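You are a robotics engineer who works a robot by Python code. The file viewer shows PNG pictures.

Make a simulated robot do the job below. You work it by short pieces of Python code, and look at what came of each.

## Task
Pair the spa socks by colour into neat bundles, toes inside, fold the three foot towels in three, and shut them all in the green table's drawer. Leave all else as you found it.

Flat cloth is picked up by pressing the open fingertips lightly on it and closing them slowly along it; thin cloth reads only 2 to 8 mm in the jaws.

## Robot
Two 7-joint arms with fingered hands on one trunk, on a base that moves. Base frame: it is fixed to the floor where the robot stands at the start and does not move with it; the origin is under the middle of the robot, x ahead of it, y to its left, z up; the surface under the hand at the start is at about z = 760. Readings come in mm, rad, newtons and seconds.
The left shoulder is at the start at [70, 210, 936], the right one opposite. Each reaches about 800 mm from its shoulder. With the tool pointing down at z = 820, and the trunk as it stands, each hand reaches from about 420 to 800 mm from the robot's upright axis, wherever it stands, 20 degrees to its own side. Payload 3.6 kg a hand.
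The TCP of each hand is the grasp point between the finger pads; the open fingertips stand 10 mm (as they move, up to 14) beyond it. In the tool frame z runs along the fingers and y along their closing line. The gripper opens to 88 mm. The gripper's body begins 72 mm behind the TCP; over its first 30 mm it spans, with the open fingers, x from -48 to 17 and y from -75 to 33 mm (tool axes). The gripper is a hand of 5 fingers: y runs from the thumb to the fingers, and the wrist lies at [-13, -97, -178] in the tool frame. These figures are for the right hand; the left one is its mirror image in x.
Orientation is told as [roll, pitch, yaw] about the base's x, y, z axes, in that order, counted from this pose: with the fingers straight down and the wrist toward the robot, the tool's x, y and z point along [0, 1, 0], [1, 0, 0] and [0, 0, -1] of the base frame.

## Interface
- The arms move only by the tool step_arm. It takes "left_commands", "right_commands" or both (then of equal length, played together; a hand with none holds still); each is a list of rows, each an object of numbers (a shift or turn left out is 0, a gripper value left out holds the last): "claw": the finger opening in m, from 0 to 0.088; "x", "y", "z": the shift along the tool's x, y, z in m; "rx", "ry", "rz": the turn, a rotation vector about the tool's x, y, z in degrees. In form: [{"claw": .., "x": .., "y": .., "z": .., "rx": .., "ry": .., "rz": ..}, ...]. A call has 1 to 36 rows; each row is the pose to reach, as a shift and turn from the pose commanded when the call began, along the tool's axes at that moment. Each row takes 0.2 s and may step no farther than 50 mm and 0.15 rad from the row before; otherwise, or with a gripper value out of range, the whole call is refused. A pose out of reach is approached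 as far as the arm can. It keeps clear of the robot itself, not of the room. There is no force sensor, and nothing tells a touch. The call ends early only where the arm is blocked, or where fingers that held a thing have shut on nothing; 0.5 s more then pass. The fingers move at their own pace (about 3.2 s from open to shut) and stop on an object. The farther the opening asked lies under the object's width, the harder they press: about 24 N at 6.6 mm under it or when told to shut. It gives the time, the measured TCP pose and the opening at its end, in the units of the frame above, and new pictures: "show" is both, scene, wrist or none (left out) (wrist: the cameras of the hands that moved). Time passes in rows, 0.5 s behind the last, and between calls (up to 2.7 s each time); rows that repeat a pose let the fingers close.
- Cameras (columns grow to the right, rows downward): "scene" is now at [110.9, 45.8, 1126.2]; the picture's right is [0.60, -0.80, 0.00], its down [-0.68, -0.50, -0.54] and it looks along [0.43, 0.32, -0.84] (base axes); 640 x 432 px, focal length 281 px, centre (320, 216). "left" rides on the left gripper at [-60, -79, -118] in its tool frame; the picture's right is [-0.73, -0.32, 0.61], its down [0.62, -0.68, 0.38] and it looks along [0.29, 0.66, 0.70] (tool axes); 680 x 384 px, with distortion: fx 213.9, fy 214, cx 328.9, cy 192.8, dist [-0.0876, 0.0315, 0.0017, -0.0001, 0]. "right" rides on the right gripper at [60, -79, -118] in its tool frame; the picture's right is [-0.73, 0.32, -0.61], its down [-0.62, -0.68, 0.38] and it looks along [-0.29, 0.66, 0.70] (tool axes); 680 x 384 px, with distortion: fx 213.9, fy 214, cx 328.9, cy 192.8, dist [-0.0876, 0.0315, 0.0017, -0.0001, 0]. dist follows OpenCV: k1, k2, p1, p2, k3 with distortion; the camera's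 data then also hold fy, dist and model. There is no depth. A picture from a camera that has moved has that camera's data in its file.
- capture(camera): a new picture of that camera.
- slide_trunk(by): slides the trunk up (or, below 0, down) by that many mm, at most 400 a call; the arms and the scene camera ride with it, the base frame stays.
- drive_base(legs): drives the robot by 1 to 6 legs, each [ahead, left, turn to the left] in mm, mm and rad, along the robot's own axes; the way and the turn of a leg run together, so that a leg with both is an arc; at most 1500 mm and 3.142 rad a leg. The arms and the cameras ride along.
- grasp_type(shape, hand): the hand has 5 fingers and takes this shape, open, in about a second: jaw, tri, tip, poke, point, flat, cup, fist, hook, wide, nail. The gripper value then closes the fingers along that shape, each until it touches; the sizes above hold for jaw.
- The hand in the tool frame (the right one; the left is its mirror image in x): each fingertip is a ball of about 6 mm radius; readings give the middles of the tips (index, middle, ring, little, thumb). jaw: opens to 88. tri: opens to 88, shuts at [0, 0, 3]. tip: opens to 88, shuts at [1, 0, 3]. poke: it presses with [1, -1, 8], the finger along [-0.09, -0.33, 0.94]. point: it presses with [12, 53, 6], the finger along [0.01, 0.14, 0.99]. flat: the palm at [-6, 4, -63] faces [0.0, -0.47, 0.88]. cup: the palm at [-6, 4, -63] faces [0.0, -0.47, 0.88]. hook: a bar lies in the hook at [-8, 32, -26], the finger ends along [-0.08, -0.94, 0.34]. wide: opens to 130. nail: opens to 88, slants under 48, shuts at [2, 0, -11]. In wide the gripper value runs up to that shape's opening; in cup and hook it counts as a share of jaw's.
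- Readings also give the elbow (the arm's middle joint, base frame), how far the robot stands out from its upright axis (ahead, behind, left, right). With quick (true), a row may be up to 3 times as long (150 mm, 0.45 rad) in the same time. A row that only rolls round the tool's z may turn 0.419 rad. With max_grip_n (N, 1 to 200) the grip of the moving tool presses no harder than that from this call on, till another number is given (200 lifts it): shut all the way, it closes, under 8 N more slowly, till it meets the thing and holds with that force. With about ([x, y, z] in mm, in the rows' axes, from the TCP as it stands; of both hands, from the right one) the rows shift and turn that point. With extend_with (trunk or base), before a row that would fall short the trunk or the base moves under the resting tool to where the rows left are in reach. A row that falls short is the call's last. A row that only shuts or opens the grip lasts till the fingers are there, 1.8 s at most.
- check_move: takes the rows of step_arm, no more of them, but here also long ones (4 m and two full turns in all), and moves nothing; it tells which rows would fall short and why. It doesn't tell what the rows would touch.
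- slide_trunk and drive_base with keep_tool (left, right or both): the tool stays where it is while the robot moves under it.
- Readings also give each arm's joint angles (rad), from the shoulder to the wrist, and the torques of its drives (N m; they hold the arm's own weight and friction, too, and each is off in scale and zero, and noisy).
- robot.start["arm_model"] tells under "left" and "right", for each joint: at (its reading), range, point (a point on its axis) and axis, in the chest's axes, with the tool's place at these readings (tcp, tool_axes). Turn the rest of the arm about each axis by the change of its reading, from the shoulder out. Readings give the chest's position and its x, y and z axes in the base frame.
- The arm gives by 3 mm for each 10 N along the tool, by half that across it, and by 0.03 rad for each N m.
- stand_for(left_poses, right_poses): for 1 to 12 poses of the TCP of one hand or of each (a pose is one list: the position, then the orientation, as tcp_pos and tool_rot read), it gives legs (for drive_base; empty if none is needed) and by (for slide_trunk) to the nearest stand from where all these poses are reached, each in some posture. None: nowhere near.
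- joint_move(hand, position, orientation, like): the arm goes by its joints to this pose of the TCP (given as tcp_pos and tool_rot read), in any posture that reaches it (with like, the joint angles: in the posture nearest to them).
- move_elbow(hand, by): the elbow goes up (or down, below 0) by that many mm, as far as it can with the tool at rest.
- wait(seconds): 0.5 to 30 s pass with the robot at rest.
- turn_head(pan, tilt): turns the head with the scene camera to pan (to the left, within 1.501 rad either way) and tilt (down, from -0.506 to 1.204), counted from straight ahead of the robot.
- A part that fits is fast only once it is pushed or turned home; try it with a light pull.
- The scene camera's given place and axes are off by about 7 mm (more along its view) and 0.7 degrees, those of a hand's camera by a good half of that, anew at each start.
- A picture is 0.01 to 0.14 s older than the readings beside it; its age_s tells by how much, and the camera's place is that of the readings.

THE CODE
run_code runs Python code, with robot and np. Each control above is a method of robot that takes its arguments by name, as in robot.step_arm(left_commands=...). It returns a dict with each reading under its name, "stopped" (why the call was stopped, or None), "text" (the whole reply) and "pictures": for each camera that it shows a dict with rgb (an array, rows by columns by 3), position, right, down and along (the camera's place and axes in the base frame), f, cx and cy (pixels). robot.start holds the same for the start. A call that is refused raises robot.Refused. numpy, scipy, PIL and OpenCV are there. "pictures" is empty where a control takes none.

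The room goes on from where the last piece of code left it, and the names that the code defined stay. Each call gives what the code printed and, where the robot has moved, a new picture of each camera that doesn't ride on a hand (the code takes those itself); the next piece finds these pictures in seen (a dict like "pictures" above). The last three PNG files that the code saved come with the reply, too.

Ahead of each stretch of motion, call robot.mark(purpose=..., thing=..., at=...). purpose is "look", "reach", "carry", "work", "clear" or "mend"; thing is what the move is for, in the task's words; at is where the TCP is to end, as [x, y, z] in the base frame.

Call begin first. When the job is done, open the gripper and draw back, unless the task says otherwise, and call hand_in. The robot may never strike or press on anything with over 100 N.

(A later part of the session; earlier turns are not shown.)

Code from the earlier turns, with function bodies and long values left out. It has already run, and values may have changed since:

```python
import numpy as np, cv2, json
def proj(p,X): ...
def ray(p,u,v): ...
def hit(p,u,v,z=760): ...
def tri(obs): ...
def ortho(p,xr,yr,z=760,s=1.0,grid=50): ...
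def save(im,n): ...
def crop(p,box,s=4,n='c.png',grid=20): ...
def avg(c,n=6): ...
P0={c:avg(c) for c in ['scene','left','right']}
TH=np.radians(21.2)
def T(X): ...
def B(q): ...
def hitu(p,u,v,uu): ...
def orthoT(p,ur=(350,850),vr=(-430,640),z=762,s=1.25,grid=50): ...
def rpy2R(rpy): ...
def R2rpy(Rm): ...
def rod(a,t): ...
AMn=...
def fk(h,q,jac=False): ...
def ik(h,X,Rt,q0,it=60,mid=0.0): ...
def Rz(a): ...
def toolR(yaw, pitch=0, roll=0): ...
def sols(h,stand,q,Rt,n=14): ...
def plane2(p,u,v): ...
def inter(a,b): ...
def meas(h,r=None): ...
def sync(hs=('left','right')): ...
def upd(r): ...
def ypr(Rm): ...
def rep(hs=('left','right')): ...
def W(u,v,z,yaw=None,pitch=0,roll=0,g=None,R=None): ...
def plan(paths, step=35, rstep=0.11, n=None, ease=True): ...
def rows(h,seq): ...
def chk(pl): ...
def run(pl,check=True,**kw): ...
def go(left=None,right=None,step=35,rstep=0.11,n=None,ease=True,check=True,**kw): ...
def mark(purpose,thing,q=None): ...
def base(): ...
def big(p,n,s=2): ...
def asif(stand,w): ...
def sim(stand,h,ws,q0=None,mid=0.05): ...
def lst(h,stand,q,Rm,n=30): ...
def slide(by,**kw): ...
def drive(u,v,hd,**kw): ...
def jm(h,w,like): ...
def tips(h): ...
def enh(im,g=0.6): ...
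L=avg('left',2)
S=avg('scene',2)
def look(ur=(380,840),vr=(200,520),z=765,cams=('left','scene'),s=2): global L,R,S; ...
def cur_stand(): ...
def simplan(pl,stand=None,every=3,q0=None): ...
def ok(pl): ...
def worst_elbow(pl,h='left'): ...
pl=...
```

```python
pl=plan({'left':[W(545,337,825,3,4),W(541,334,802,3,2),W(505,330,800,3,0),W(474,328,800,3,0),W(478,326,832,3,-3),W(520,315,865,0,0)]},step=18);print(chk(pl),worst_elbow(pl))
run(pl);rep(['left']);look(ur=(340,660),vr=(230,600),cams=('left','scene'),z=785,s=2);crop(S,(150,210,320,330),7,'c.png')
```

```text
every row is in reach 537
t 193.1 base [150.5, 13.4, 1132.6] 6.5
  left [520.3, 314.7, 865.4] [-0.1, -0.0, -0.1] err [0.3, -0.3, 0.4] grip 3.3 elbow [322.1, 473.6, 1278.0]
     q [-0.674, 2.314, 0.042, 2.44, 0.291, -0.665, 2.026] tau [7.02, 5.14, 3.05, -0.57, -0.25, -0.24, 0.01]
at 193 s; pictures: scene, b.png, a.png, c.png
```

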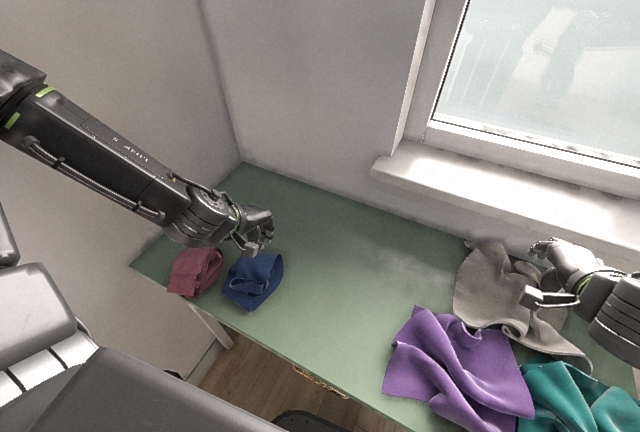

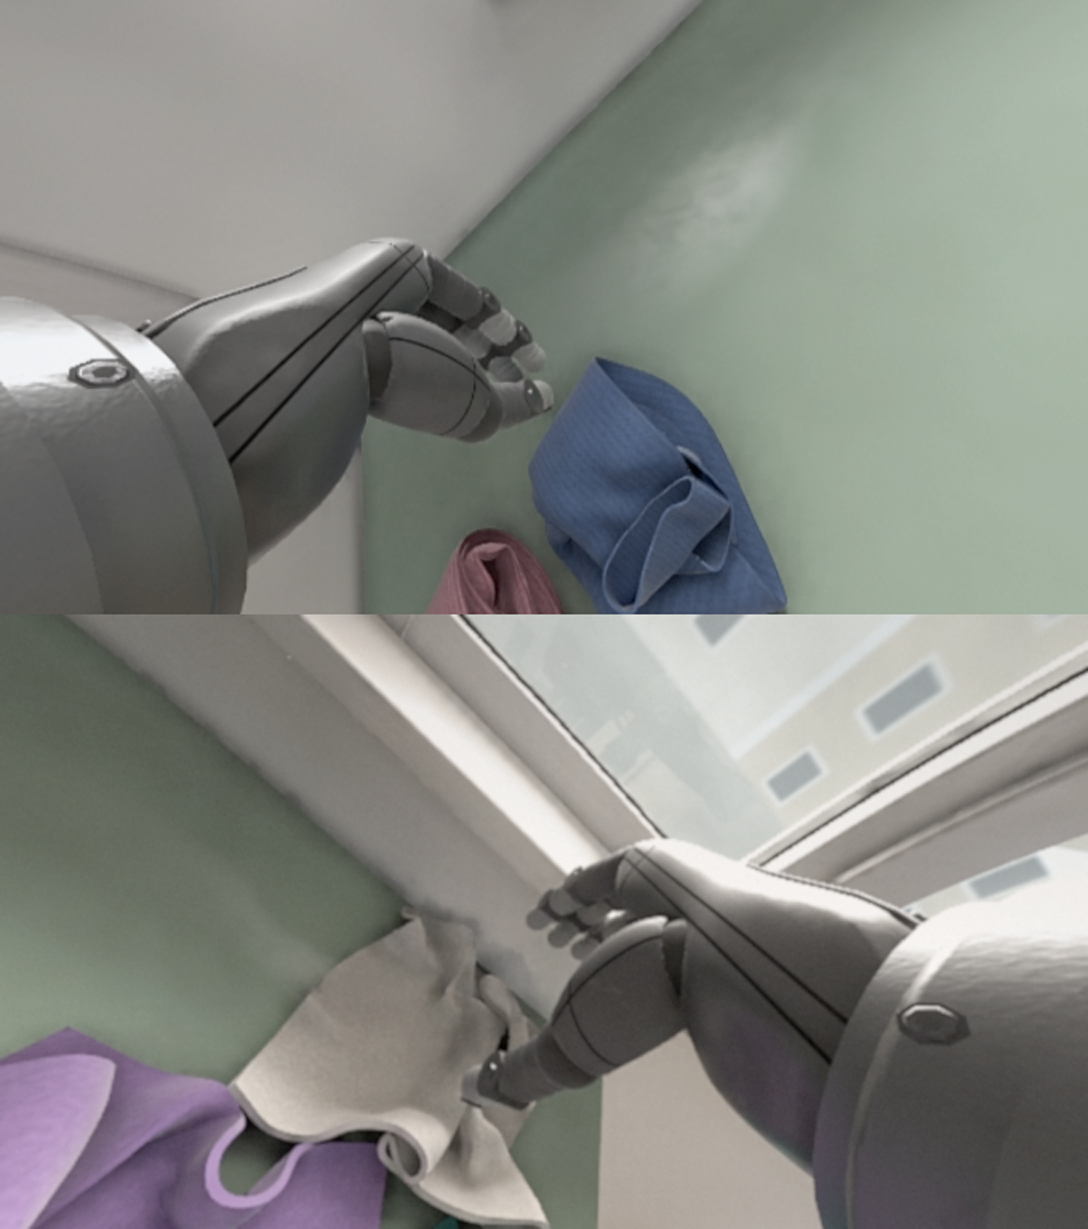

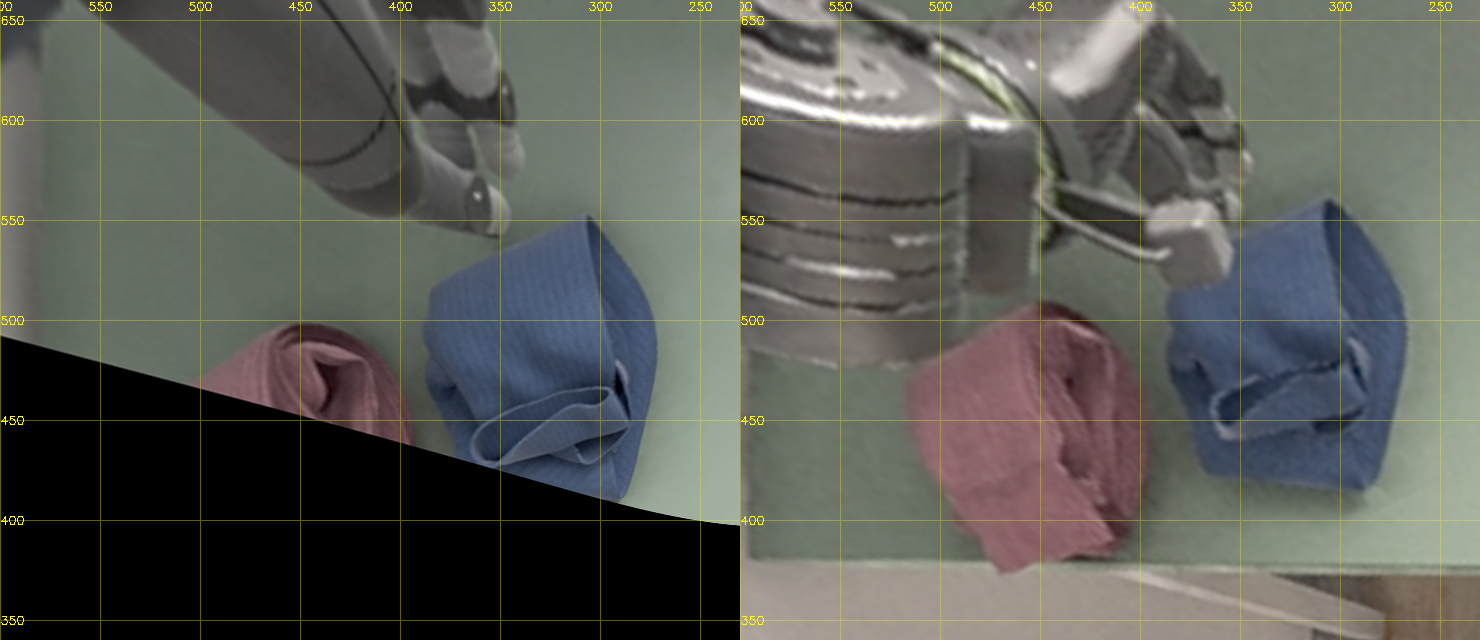

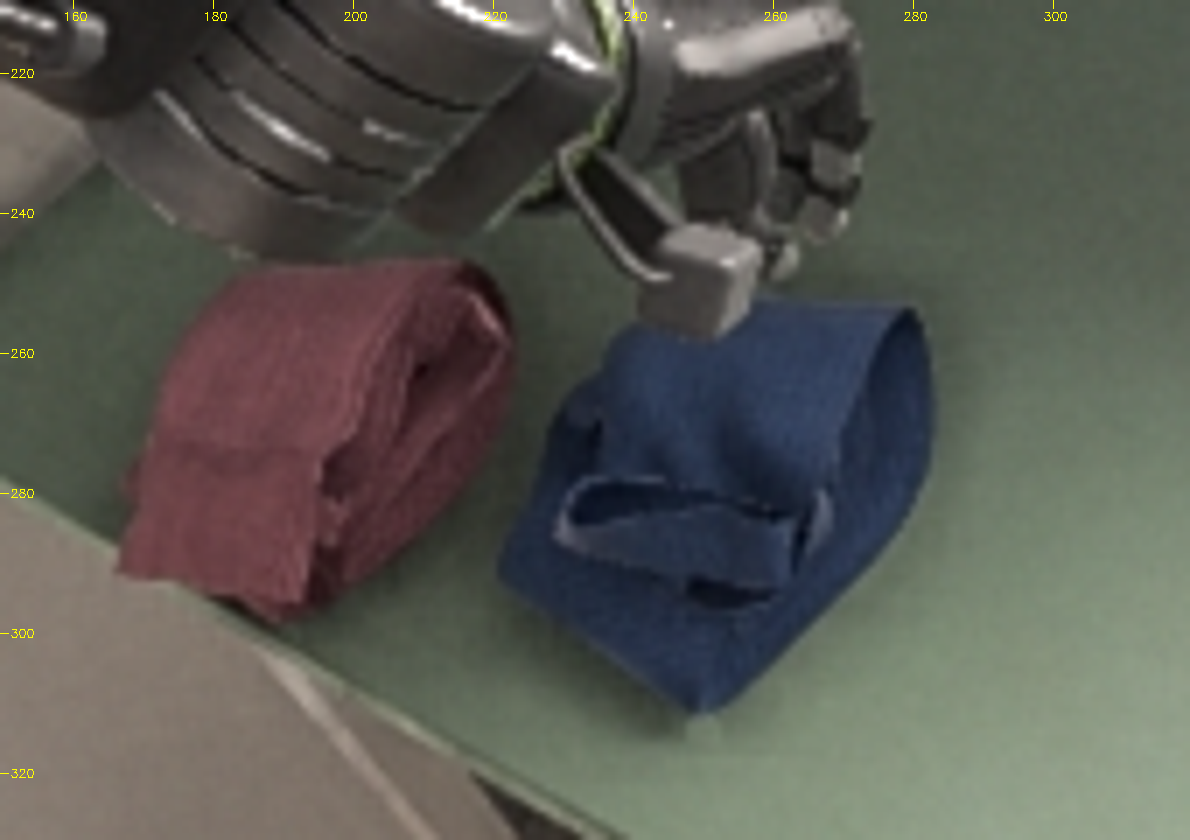

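```python
S=avg('scene',6);R=avg('right',6)
crop(S,(370,220,640,432),5,'a.png');crop(R,(0,160,380,384),3,'b.png');crop(P0['scene'],(360,50,640,290),5,'c.png')
```

```text
at 193 s; pictures: a.png, b.png, c.png
```

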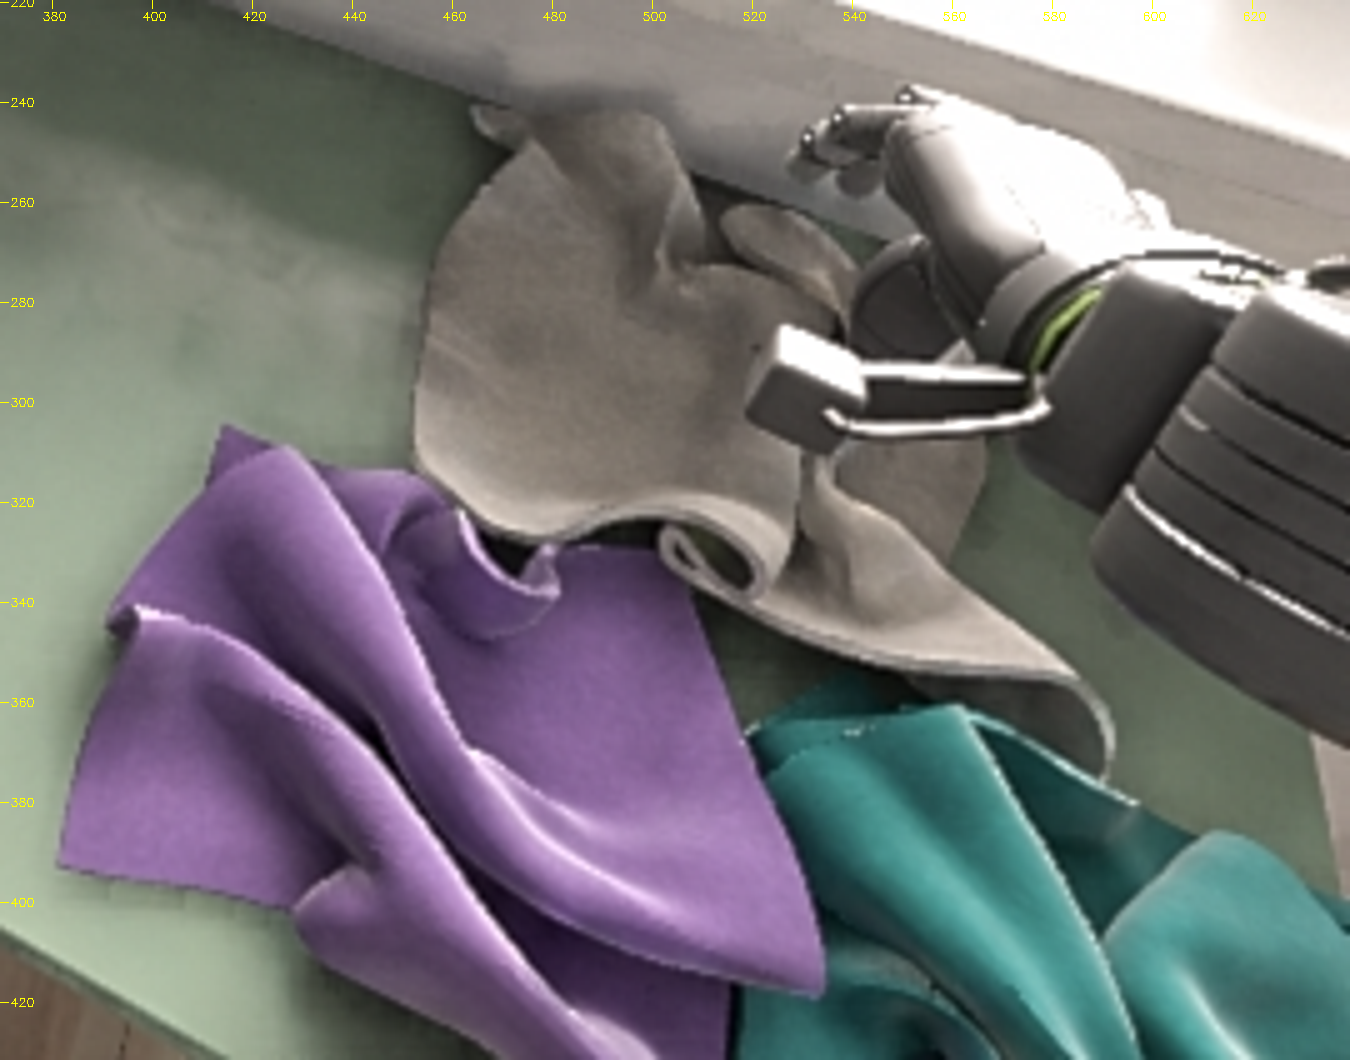

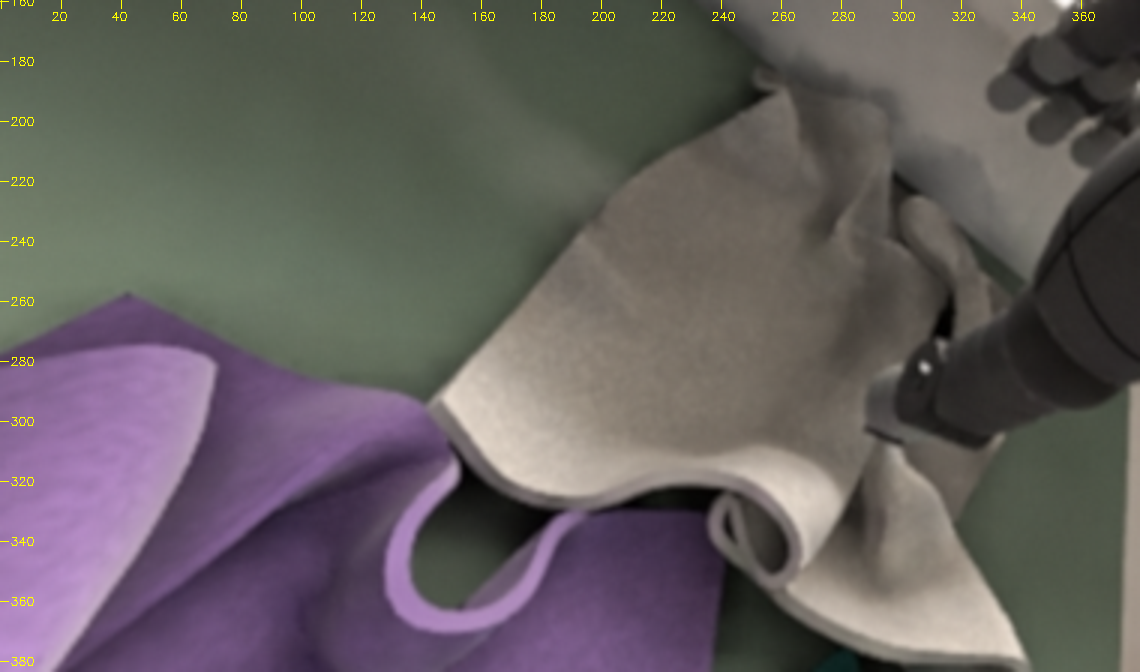

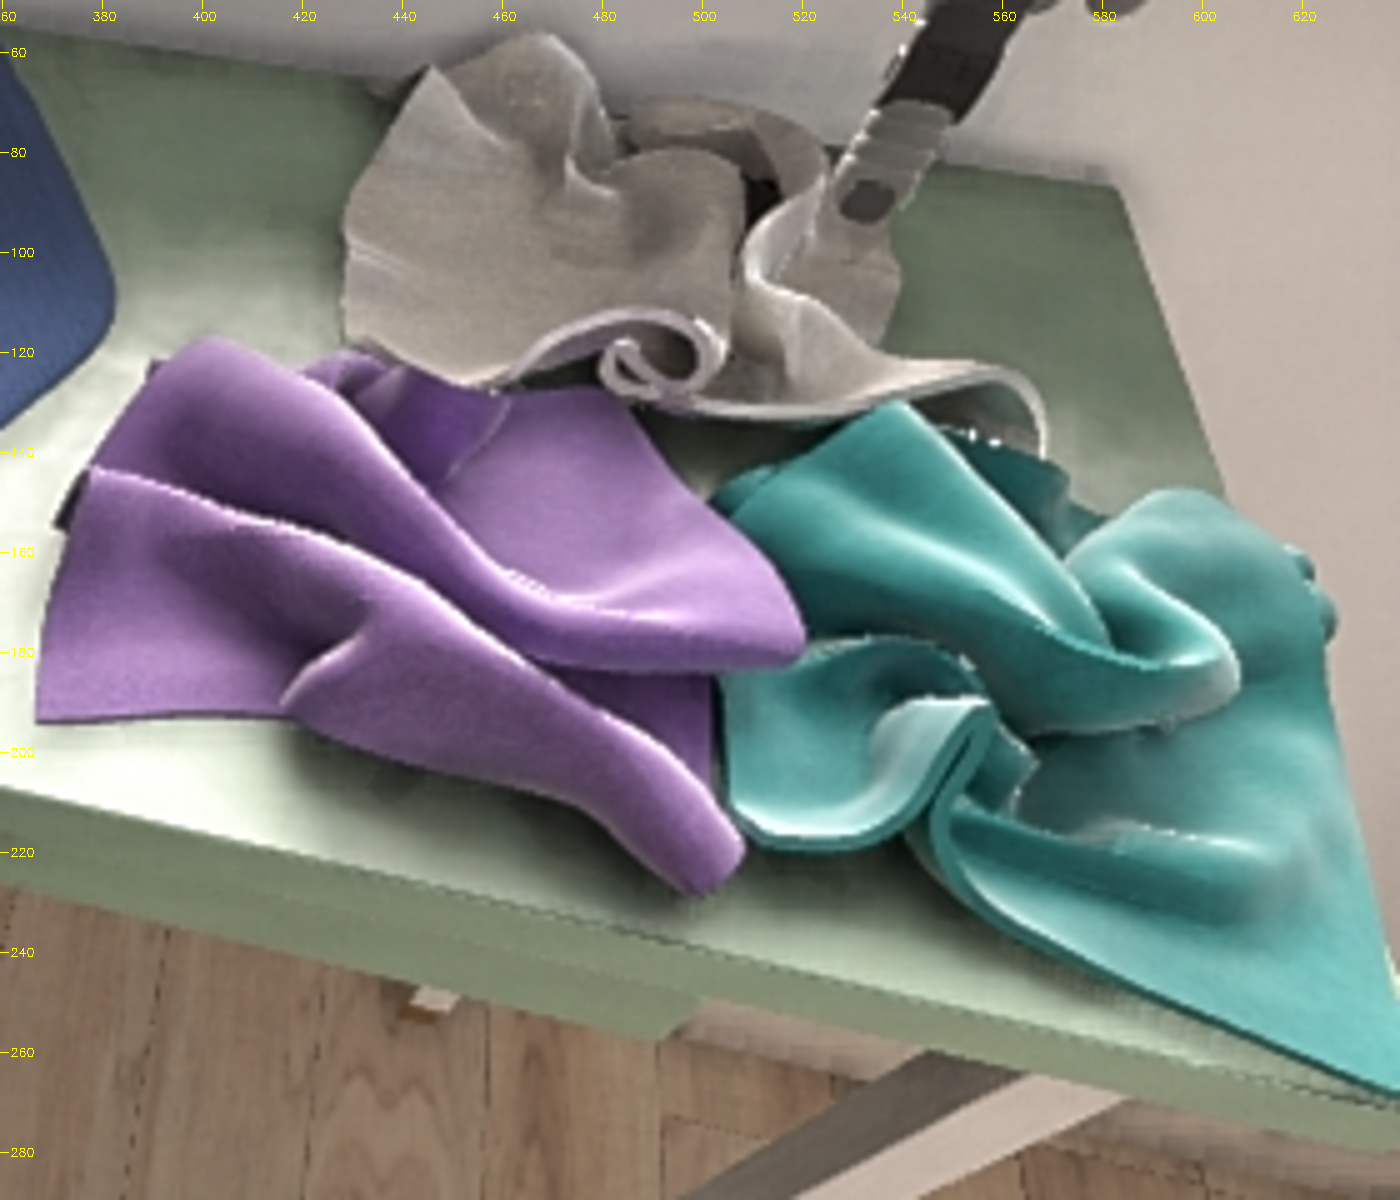

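```python
S0=P0['scene'];R0p=P0['right']
def tt(nm,*o):
    X,res=tri(list(o));print(nm,T(X),res)
tt('purple B',(S,414.5,304.5),(R,42.5,257),(R0p,165,157.5))
tt('purple ridge end',(S,427,309),(R,71,280),(S0,403,117))
tt('purple C',(S,506,329),(R,241,330),(R0p,281,183))
tt('purple A',(S,381,392.5),(S0,366.5,193.5),(R0p,63,305))
tt('purple ridge right end',(S,533.5,418),(S0,520,179),(R0p,296,263))
tt('purple wave left',(S,396.5,340.5),(S0,377,143),(R0p,107,212))
tt('grey front-left corner',(S,452.5,312),(R,142,294),(S0,428.5,116))
tt('grey peak',(S,475,247),(R,261,190),(S0,446,63))
tt('grey back-left',(S,464,241),(R,252,183))
tt('teal peak',(S,562,361),(S0,539,130))
print(T(hit(S,414.5,304.5,762)),T(hit(S,506,329,762)),T(hit(R,241,330,762)))
save(np.hstack([orthoT(R,(380,830),(-330,40),s=1.8,z=762),orthoT(S,(380,830),(-330,40),s=1.8,z=762)]),'a.png')
```

```text
purple B [579.7  -7.6 772.6] [4.4 2.2 2.5]
purple ridge end [574.3 -32.4 787.8] [4.4 6.9 2.7]
purple C [ 596.9 -171.1  795.5] [4.1 1.9 4.4]
purple A [399.4   4.1 771. ] [3.9 1.6 2.7]
purple ridge right end [ 470.1 -218.5  794.5] [2.1 0.5 1.9]
purple wave left [481.7   7.5 802.2] [4.6 2.7 3.6]
grey front-left corner [585.9 -76.4 792.9] [5.3 6.  2.4]
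grey peak [773.6 -97.1 791.8] [2.4 2.8 1.9]
grey back-left [811.4 -77.7 756.8] [3.4 3.4]
teal peak [ 578.7 -253.3  806.7] [1.5 1.5]
[590.5  -8.1 762. ] [ 621.6 -184.8  762. ] [ 607.8 -179.9  762. ]
at 193 s; pictures: a.png
```

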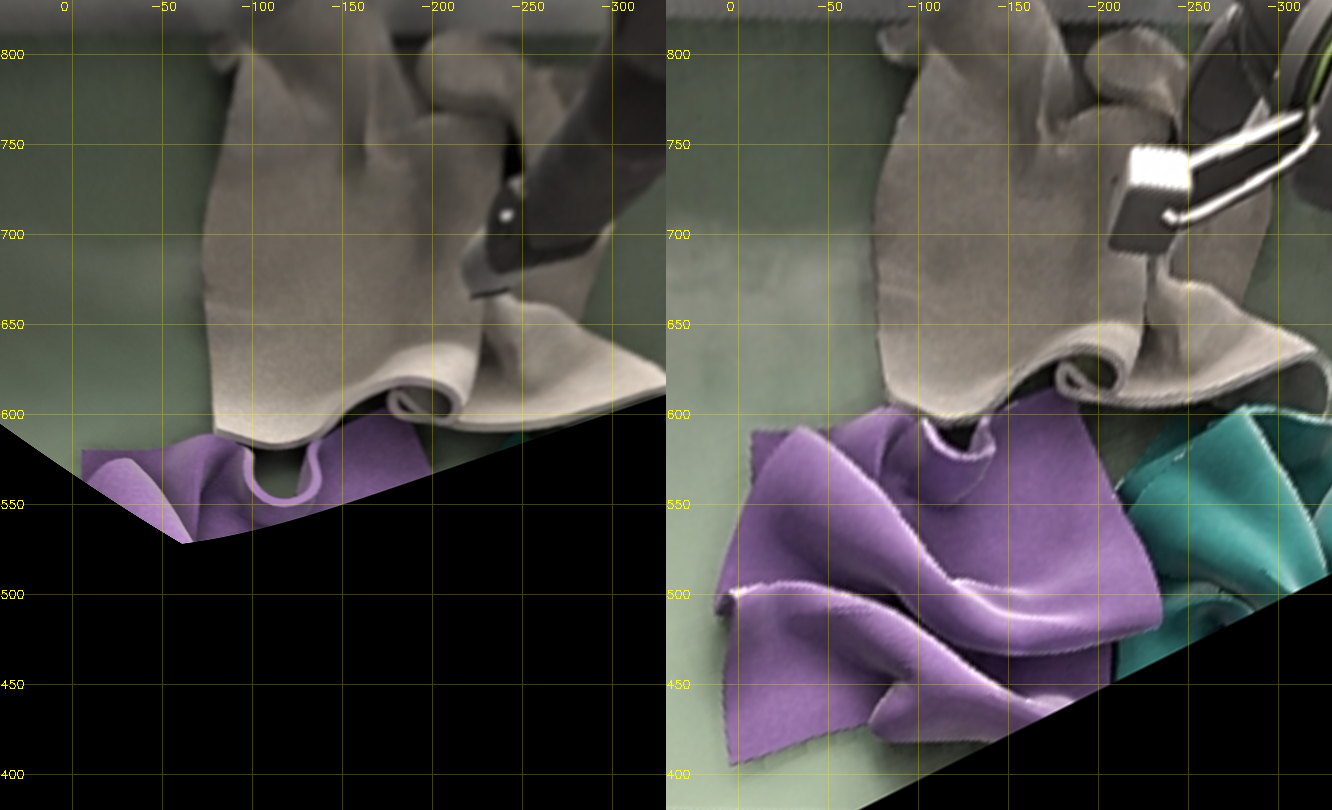

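```python
mark('reach','purple towel',(400,0,820))
drive(70,-20,0)
SC=cur_stand();rep()
w=W(425,10,865,-15,15,0)
q=sim(SC,'left',[w],q0=[1.5,0.5,-1.9,2.1,0.6,-1.2,1.6])
jm('left',w,q)
upd(robot.turn_head(pan=0.0,tilt=0.95));rep()
S=avg('scene',4);L=avg('left',4);big(L,'a.png');big(S,'b.png')
```

```text
t 194.8 base [67.8, -17.0, 1132.6] -0.2
  left [473.1, 236.3, 864.9] [-6.8, -0.0, -0.2] err [0.0, 0.0, 0.0] grip 3.3 elbow [293.7, 417.0, 1277.0]
     q [-0.674, 2.313, 0.042, 2.44, 0.29, -0.665, 2.026] tau [7.79, 4.86, 2.63, -0.04, -0.3, -0.24, 0.02]
  right [525.1, -237.0, 929.3] [-3.0, 14.9, -0.1] err [0.0, 0.0, 0.0] grip 71.4 elbow [265.1, -508.3, 1114.0]
     q [1.452, 1.229, -1.684, 2.475, 0.456, -1.299, 1.492] tau [7.0, 2.78, 4.47, 1.25, -0.95, 0.0, 0.05]
    left [425.0, 10.0, 865.0] err 12.6 elbow [421.0, 161.0, 1251.0] wrist [300.0, 50.0, 1009.0] [2.04, -0.04, -2.5, 2.48, 0.42, -1.38, 2.66]
Traceback (most recent call last):
  File "code69", line 7, in <module>
    jm('left',w,q)
    ~~^^^^^^^^^^^^
  File "code11", line 11, in jm
    r=upd(robot.joint_move(hand=h,position=[float(x) for x in w[0]],orientation=[float(x) for x in R2rpy(w[1])],like=[float(x) for x in like]));CMD[h]=(w[0],w[1]);return r
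          ~~~~~~~~~~~~~~~~^^^^^^^^^^^^^^^^^^^^^^^^^^^^^^^^^^^^^^^^^^^^^^^^^^^^^^^^^^^^^^^^^^^^^^^^^^^^^^^^^^^^^^^^^^^^^^^^^^^^^^^^^^^^^^^^^^^^
Refused: it found no way there; nothing moved
at 195 s; pictures: scene
```

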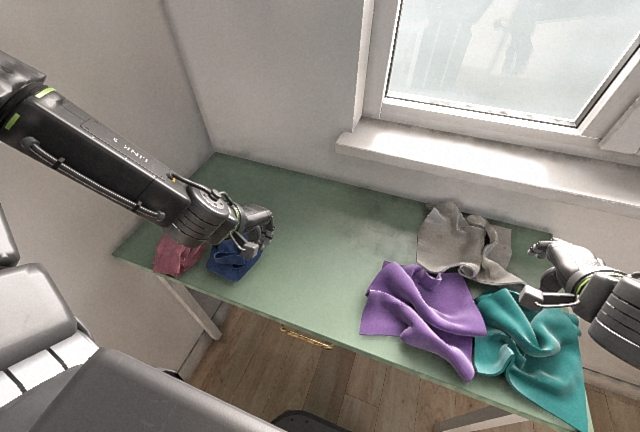

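```python
def best(h,stand,q,Rm,seeds=None):
    c=B([stand[0],stand[1],936+stand[3]]);Rc=Rz(TH+np.radians(stand[2]));X=Rc.T@(B(q)-c);Rr=Rc.T@Rm;rg=AMn[h]['rg'];b=(-1,None)
    for q0 in (seeds or [[1.5,0.5,-1.9,1.6,0.7,-1.1,1.4],[0.7,0.7,-1.0,1.6,0.3,-0.9,1.0],[1.9,0.8,-2.1,2,0.8,-0.8,1.4]]):
        s,e,p=ik(h,X,Rr,q0,it=30,mid=0.12)
        if e<2:
            m=np.minimum(s-rg[:,0],rg[:,1]-s).min()
            if m>b[0]: b=(m,s)
    return b
import time;t0=time.time()
for tr,z,yw,pt in [(200,770,-15,0),(300,770,-15,0),(200,790,-15,40),(200,800,-15,-30),(200,1150,-15,60)]:
    print('trunk',tr,'z',z,'yaw',yw,'pitch',pt)
    for ah in (720,680,620,520,420,370,320):
        print('   ',ah,['%5.2f'%best('left',(0,0,0,tr),(ah,lf,z),toolR(yw,pt))[0] for lf in (300,200,125,50,0)])
print(time.time()-t0)
```

```text
trunk 200 z 770 yaw -15 pitch 0
    720 ['-1.00', ' 0.50', ' 0.47', '-1.00', '-1.00']
    680 [' 0.82', ' 0.77', ' 0.78', ' 0.61', ' 0.45']
    620 [' 0.87', ' 0.74', ' 0.70', ' 0.61', ' 0.57']
    520 [' 0.76', ' 0.66', ' 0.51', ' 0.39', ' 0.34']
    420 [' 0.41', ' 0.31', ' 0.31', ' 0.16', ' 0.09']
    370 [' 0.26', ' 0.16', ' 0.17', ' 0.03', ' 0.03']
    320 [' 0.14', ' 0.03', ' 0.04', ' 0.03', ' 0.03']
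trunk 300 z 770 yaw -15 pitch 0
    720 ['-1.00', '-1.00', '-1.00', '-1.00', '-1.00']
    680 ['-1.00', ' 0.41', ' 0.38', '-1.00', '-1.00']
    620 [' 0.87', ' 0.89', ' 0.83', ' 0.65', ' 0.50']
    520 [' 0.87', ' 0.80', ' 0.66', ' 0.55', ' 0.50']
    420 [' 0.68', ' 0.59', ' 0.47', ' 0.33', ' 0.26']
    370 [' 0.55', ' 0.46', ' 0.38', ' 0.23', ' 0.16']
    320 [' 0.44', ' 0.35', ' 0.34', ' 0.19', ' 0.12']
trunk 200 z 790 yaw -15 pitch 40
    720 [' 0.84', ' 0.94', ' 0.84', ' 0.68', ' 0.55']
    680 [' 1.12', ' 1.08', ' 0.96', ' 0.79', ' 0.67']
    620 [' 1.06', ' 0.94', ' 0.91', ' 0.75', ' 0.64']
    520 [' 0.70', ' 0.58', ' 0.57', ' 0.62', ' 0.65']
    420 [' 0.45', ' 0.33', ' 0.31', ' 0.37', ' 0.44']
    370 [' 0.36', ' 0.24', ' 0.22', ' 0.28', ' 0.35']
    320 [' 0.30', ' 0.17', ' 0.16', ' 0.22', ' 0.29']
trunk 200 z 800 yaw -15 pitch -30
    720 ['-1.00', '-1.00', '-1.00', '-1.00', '-1.00']
    680 ['-1.00', '-1.00', '-1.00', '-1.00', '-1.00']
    620 [' 0.25', ' 0.25', ' 0.22', ' 0.19', '-1.00']
    520 [' 0.38', ' 0.36', ' 0.33', ' 0.28', ' 0.25']
    420 [' 0.39', ' 0.36', ' 0.32', ' 0.28', ' 0.26']
    370 [' 0.36', ' 0.33', ' 0.29', ' 0.25', ' 0.23']
    320 [' 0.26', ' 0.19', ' 0.23', ' 0.21', ' 0.19']
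trunk 200 z 1150 yaw -15 pitch 60
    720 [' 1.06', ' 0.93', ' 0.83', ' 0.72', ' 0.64']
    680 [' 0.86', ' 0.74', ' 0.72', ' 0.60', ' 0.55']
    620 [' 0.60', ' 0.48', ' 0.46', ' 0.43', ' 0.37']
    520 [' 0.23', ' 0.09', ' 0.07', ' 0.13', ' 0.07']
    420 ['-1.00', '-1.00', '-1.00', '-1.00', '-1.00']
    370 ['-1.00', '-1.00', '-1.00', '-1.00', '-1.00']
    320 ['-1.00', '-1.00', '-1.00', '-1.00', '-1.00']
4.483260154724121
at 195 s; pictures: none, as the robot has not moved
```

```python
slide(65)
SC=cur_stand()
w=W(440,40,860,-25,8,0)
m,q=best('left',SC,(440,40,860),w[1]);print(m,q)
jm('left',w,q)
upd(robot.turn_head(pan=0.0,tilt=0.95));rep()
S=avg('scene',4);L=avg('left',4);big(L,'a.png');big(S,'b.png')
```

```text
0.1450434402204266 [ 1.0201998   0.79881576 -1.75383393  2.36822656  0.11171745 -1.24238837  1.38781816]
t 200.2 base [67.9, -16.9, 1198.0] -0.2
  left [440.7, 39.6, 860.3] [-24.8, 8.0, -0.1] err [0.7, -0.4, 0.3] grip 3.3 elbow [329.2, 392.5, 1060.0]
     q [0.949, 0.805, -1.686, 2.381, 0.101, -1.264, 1.342] tau [7.58, 2.01, 3.85, 3.57, -0.45, 0.16, 0.05]
  right [524.6, -237.8, 994.7] [-3.1, 15.0, 0.0] err [0.0, -0.5, 0.5] grip 71.4 elbow [265.1, -508.3, 1180.0]
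     q [1.457, 1.229, -1.691, 2.475, 0.454, -1.297, 1.496] tau [7.05, 1.7, 4.45, 1.13, -0.87, 0.07, 0.01]
at 200 s; pictures: scene, a.png, b.png
```

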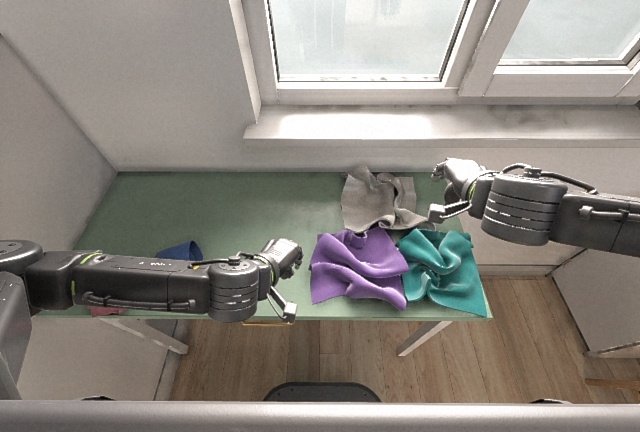

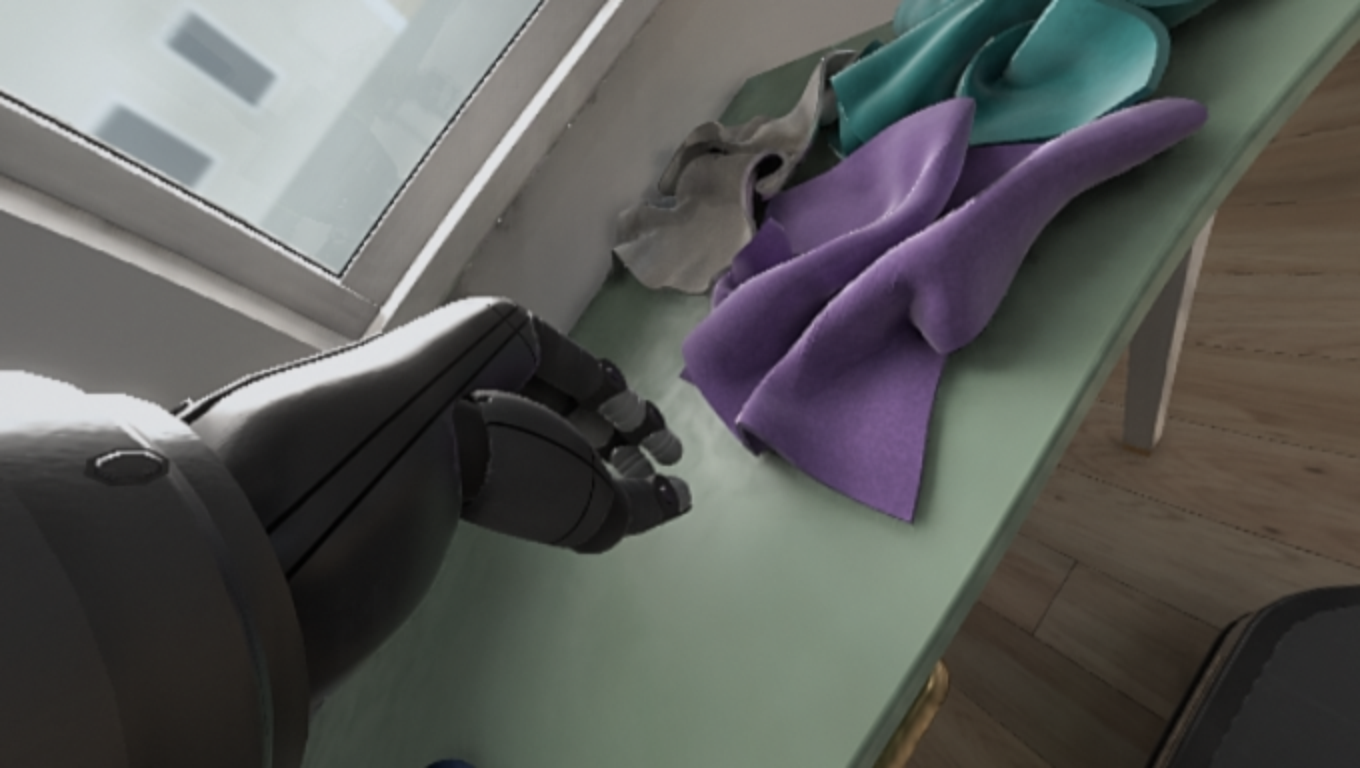

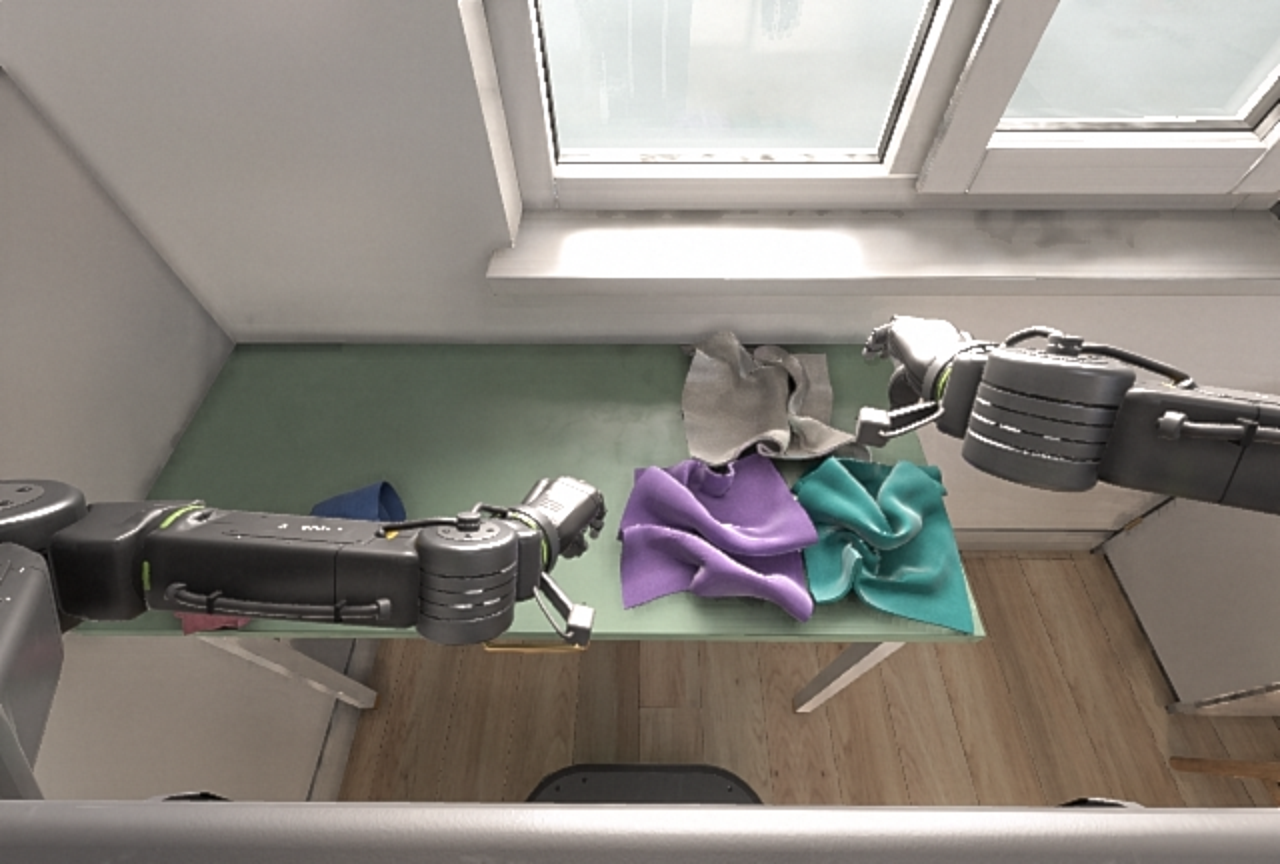

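```python
print(T(hit(L,456,260,762)),T(hit(L,472,177,762)))
mark('reach','purple towel',(420,-16,771))
pl=plan({'left':[W(428,5,825,-18,3,g=0.03),W(420,-16,795,-12,1,g=0.036)],'right':[W(560,-200,890,15,5,g=0.03),W(570,-163,815,25,0,g=0.004)]},step=30);print(chk(pl))
run(pl);rep();print(tips('left'),tips('right'));look(ur=(350,680),vr=(-260,80),cams=('left','right'),z=763,s=2)
```

```text
[396.1   1.2 762. ] [421.6 -77.8 762. ]
every row is in reach
t 203.9 base [67.9, -16.9, 1197.0] -0.2
  left [420.6, -16.3, 795.6] [-11.9, 0.8, -0.2] err [0.6, -0.3, 0.6] grip 34.4 elbow [426.8, 257.0, 1106.0]
     q [1.319, 0.293, -2.203, 2.14, 0.298, -1.412, 2.053] tau [9.4, -0.36, 4.12, 2.22, -0.41, -0.18, 0.01]
  right [570.3, -163.1, 816.3] [25.0, 0.1, 0.1] err [0.3, -0.1, 1.3] grip 3.3 elbow [348.2, -440.7, 1122.0]
     q [1.267, 0.846, -1.855, 1.873, 0.579, -0.728, 1.073] tau [9.22, 1.88, 5.13, 1.33, -0.52, 0.23, 0.05]
[[443.3 -25.9 791.3]
 [446.5 -12.  792.5]
 [448.2   2.  795.7]
 [453.5  13.5 806.2]
 [396.9 -11.5 792.2]] [[ 575.7 -154.5  812.8]
 [ 581.3 -167.8  813.5]
 [ 587.2 -180.4  815.4]
 [ 594.1 -191.9  825.8]
 [ 562.5 -166.2  813.3]]
at 204 s; pictures: scene, b.png, a.png
```

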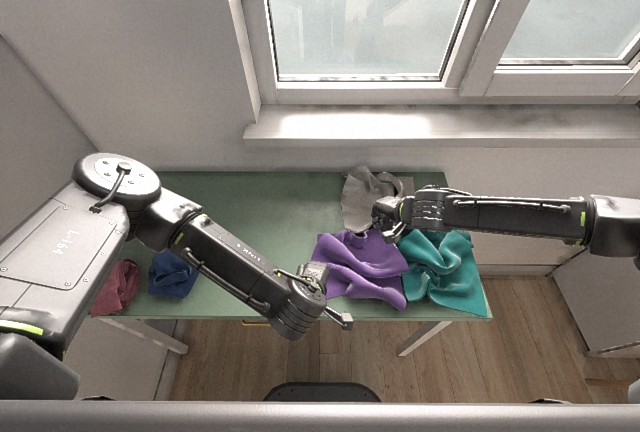

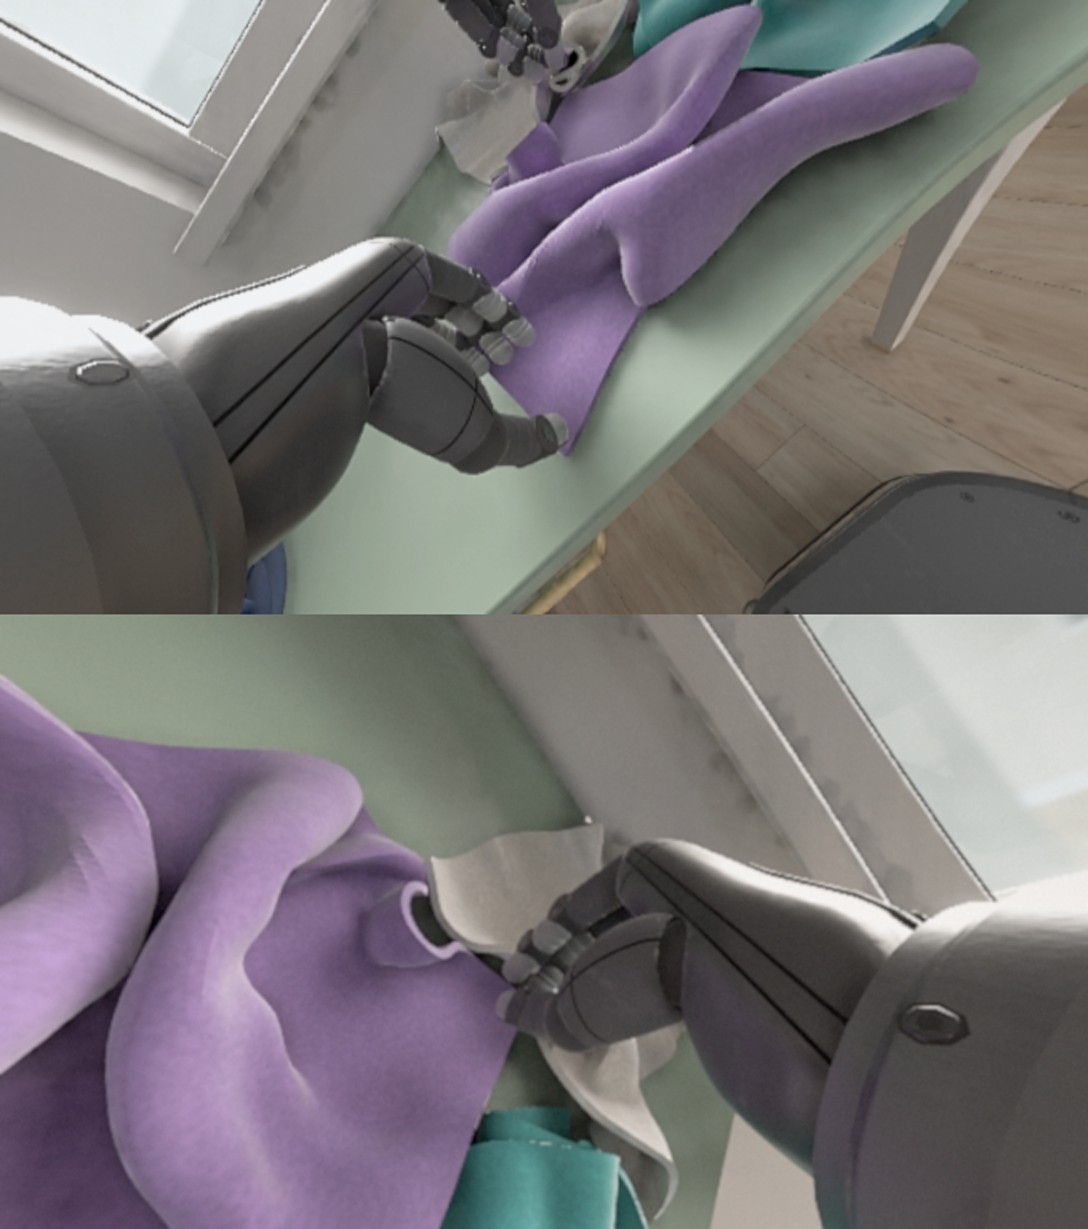

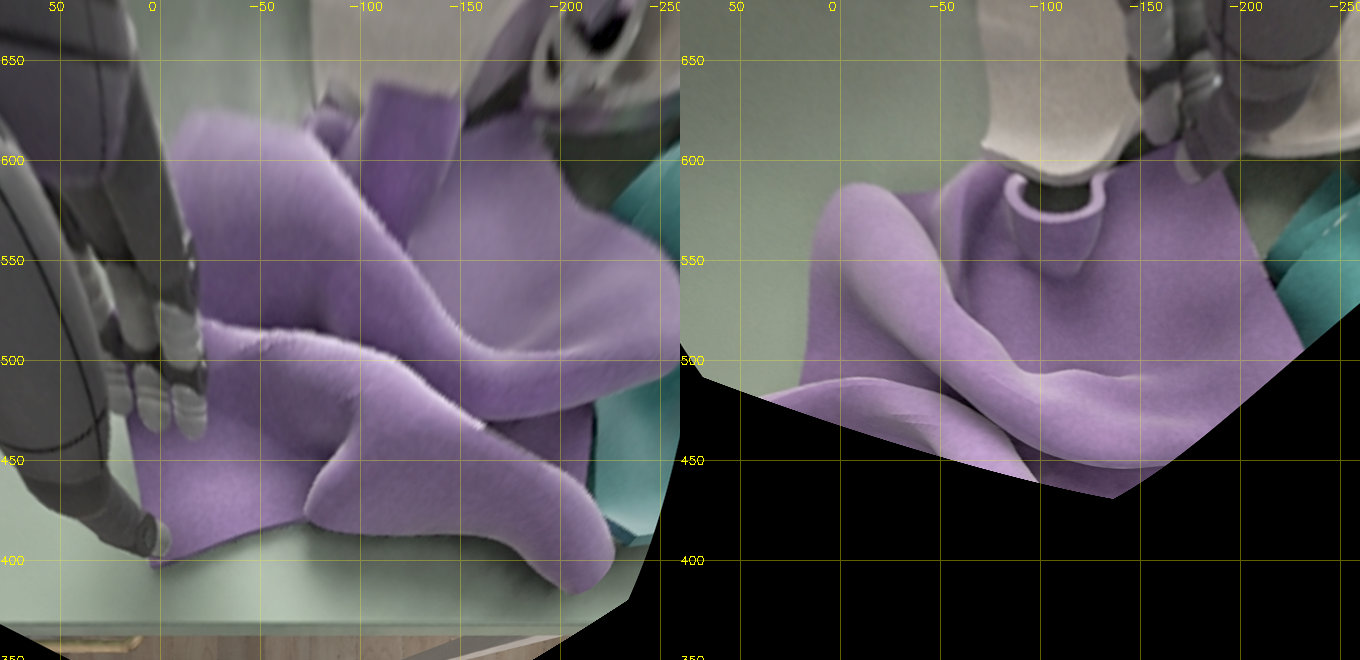

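```python
go(left=[W(418,-18,769.5,-12,1.5,g=0.036)],right=[W(563,-163,770.5,25,0)],step=13)
rep();print(tips('left'),tips('right'))
mark('work','purple towel',(418,-18,770))
go(left=[W(418,-18,769.5,-12,1,g=0.0)],n=10,ease=False)
rep(['left']);look(ur=(350,680),vr=(-260,80),cams=('left','right'),z=763,s=2);crop(L,(240,140,460,320),5,'c.png')
```

```text
t 205.7 base [67.9, -16.9, 1196.9] -0.2
  left [418.7, -18.4, 771.6] [-11.8, 1.5, -0.1] err [0.7, -0.4, 2.1] grip 34.8 elbow [421.5, 251.6, 1087.0]
     q [1.257, 0.272, -2.225, 2.072, 0.237, -1.4, 2.065] tau [7.42, -1.46, 2.72, 2.2, 0.02, 0.33, 0.03]
  right [563.8, -162.3, 773.1] [25.0, 0.2, 0.0] err [0.8, 0.7, 2.6] grip 3.7 elbow [347.7, -430.9, 1098.0]
     q [1.168, 0.806, -1.864, 1.787, 0.456, -0.672, 1.14] tau [7.97, 2.78, 3.37, 1.27, -0.15, 0.1, -0.02]
[[440.1 -28.7 769.7]
 [443.  -12.9 769.7]
 [446.3  -0.1 772. ]
 [451.4  11.4 782.5]
 [395.  -13.7 767.9]] [[ 569.2 -153.7  769.6]
 [ 574.8 -166.9  770.3]
 [ 580.7 -179.5  772.2]
 [ 587.5 -191.   782.7]
 [ 556.7 -166.4  771.3]]
t 208.5 base [67.9, -16.9, 1196.8] -0.2
  left [418.3, -18.7, 771.8] [-11.9, 1.3, -0.1] err [0.3, -0.7, 2.3] grip 6.7 elbow [421.5, 251.6, 1087.0]
     q [1.258, 0.274, -2.225, 2.073, 0.239, -1.396, 2.063] tau [7.84, 0.05, 2.32, 2.19, 0.29, 0.18, -0.02]
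at 209 s; pictures: scene, b.png, a.png, c.png
```

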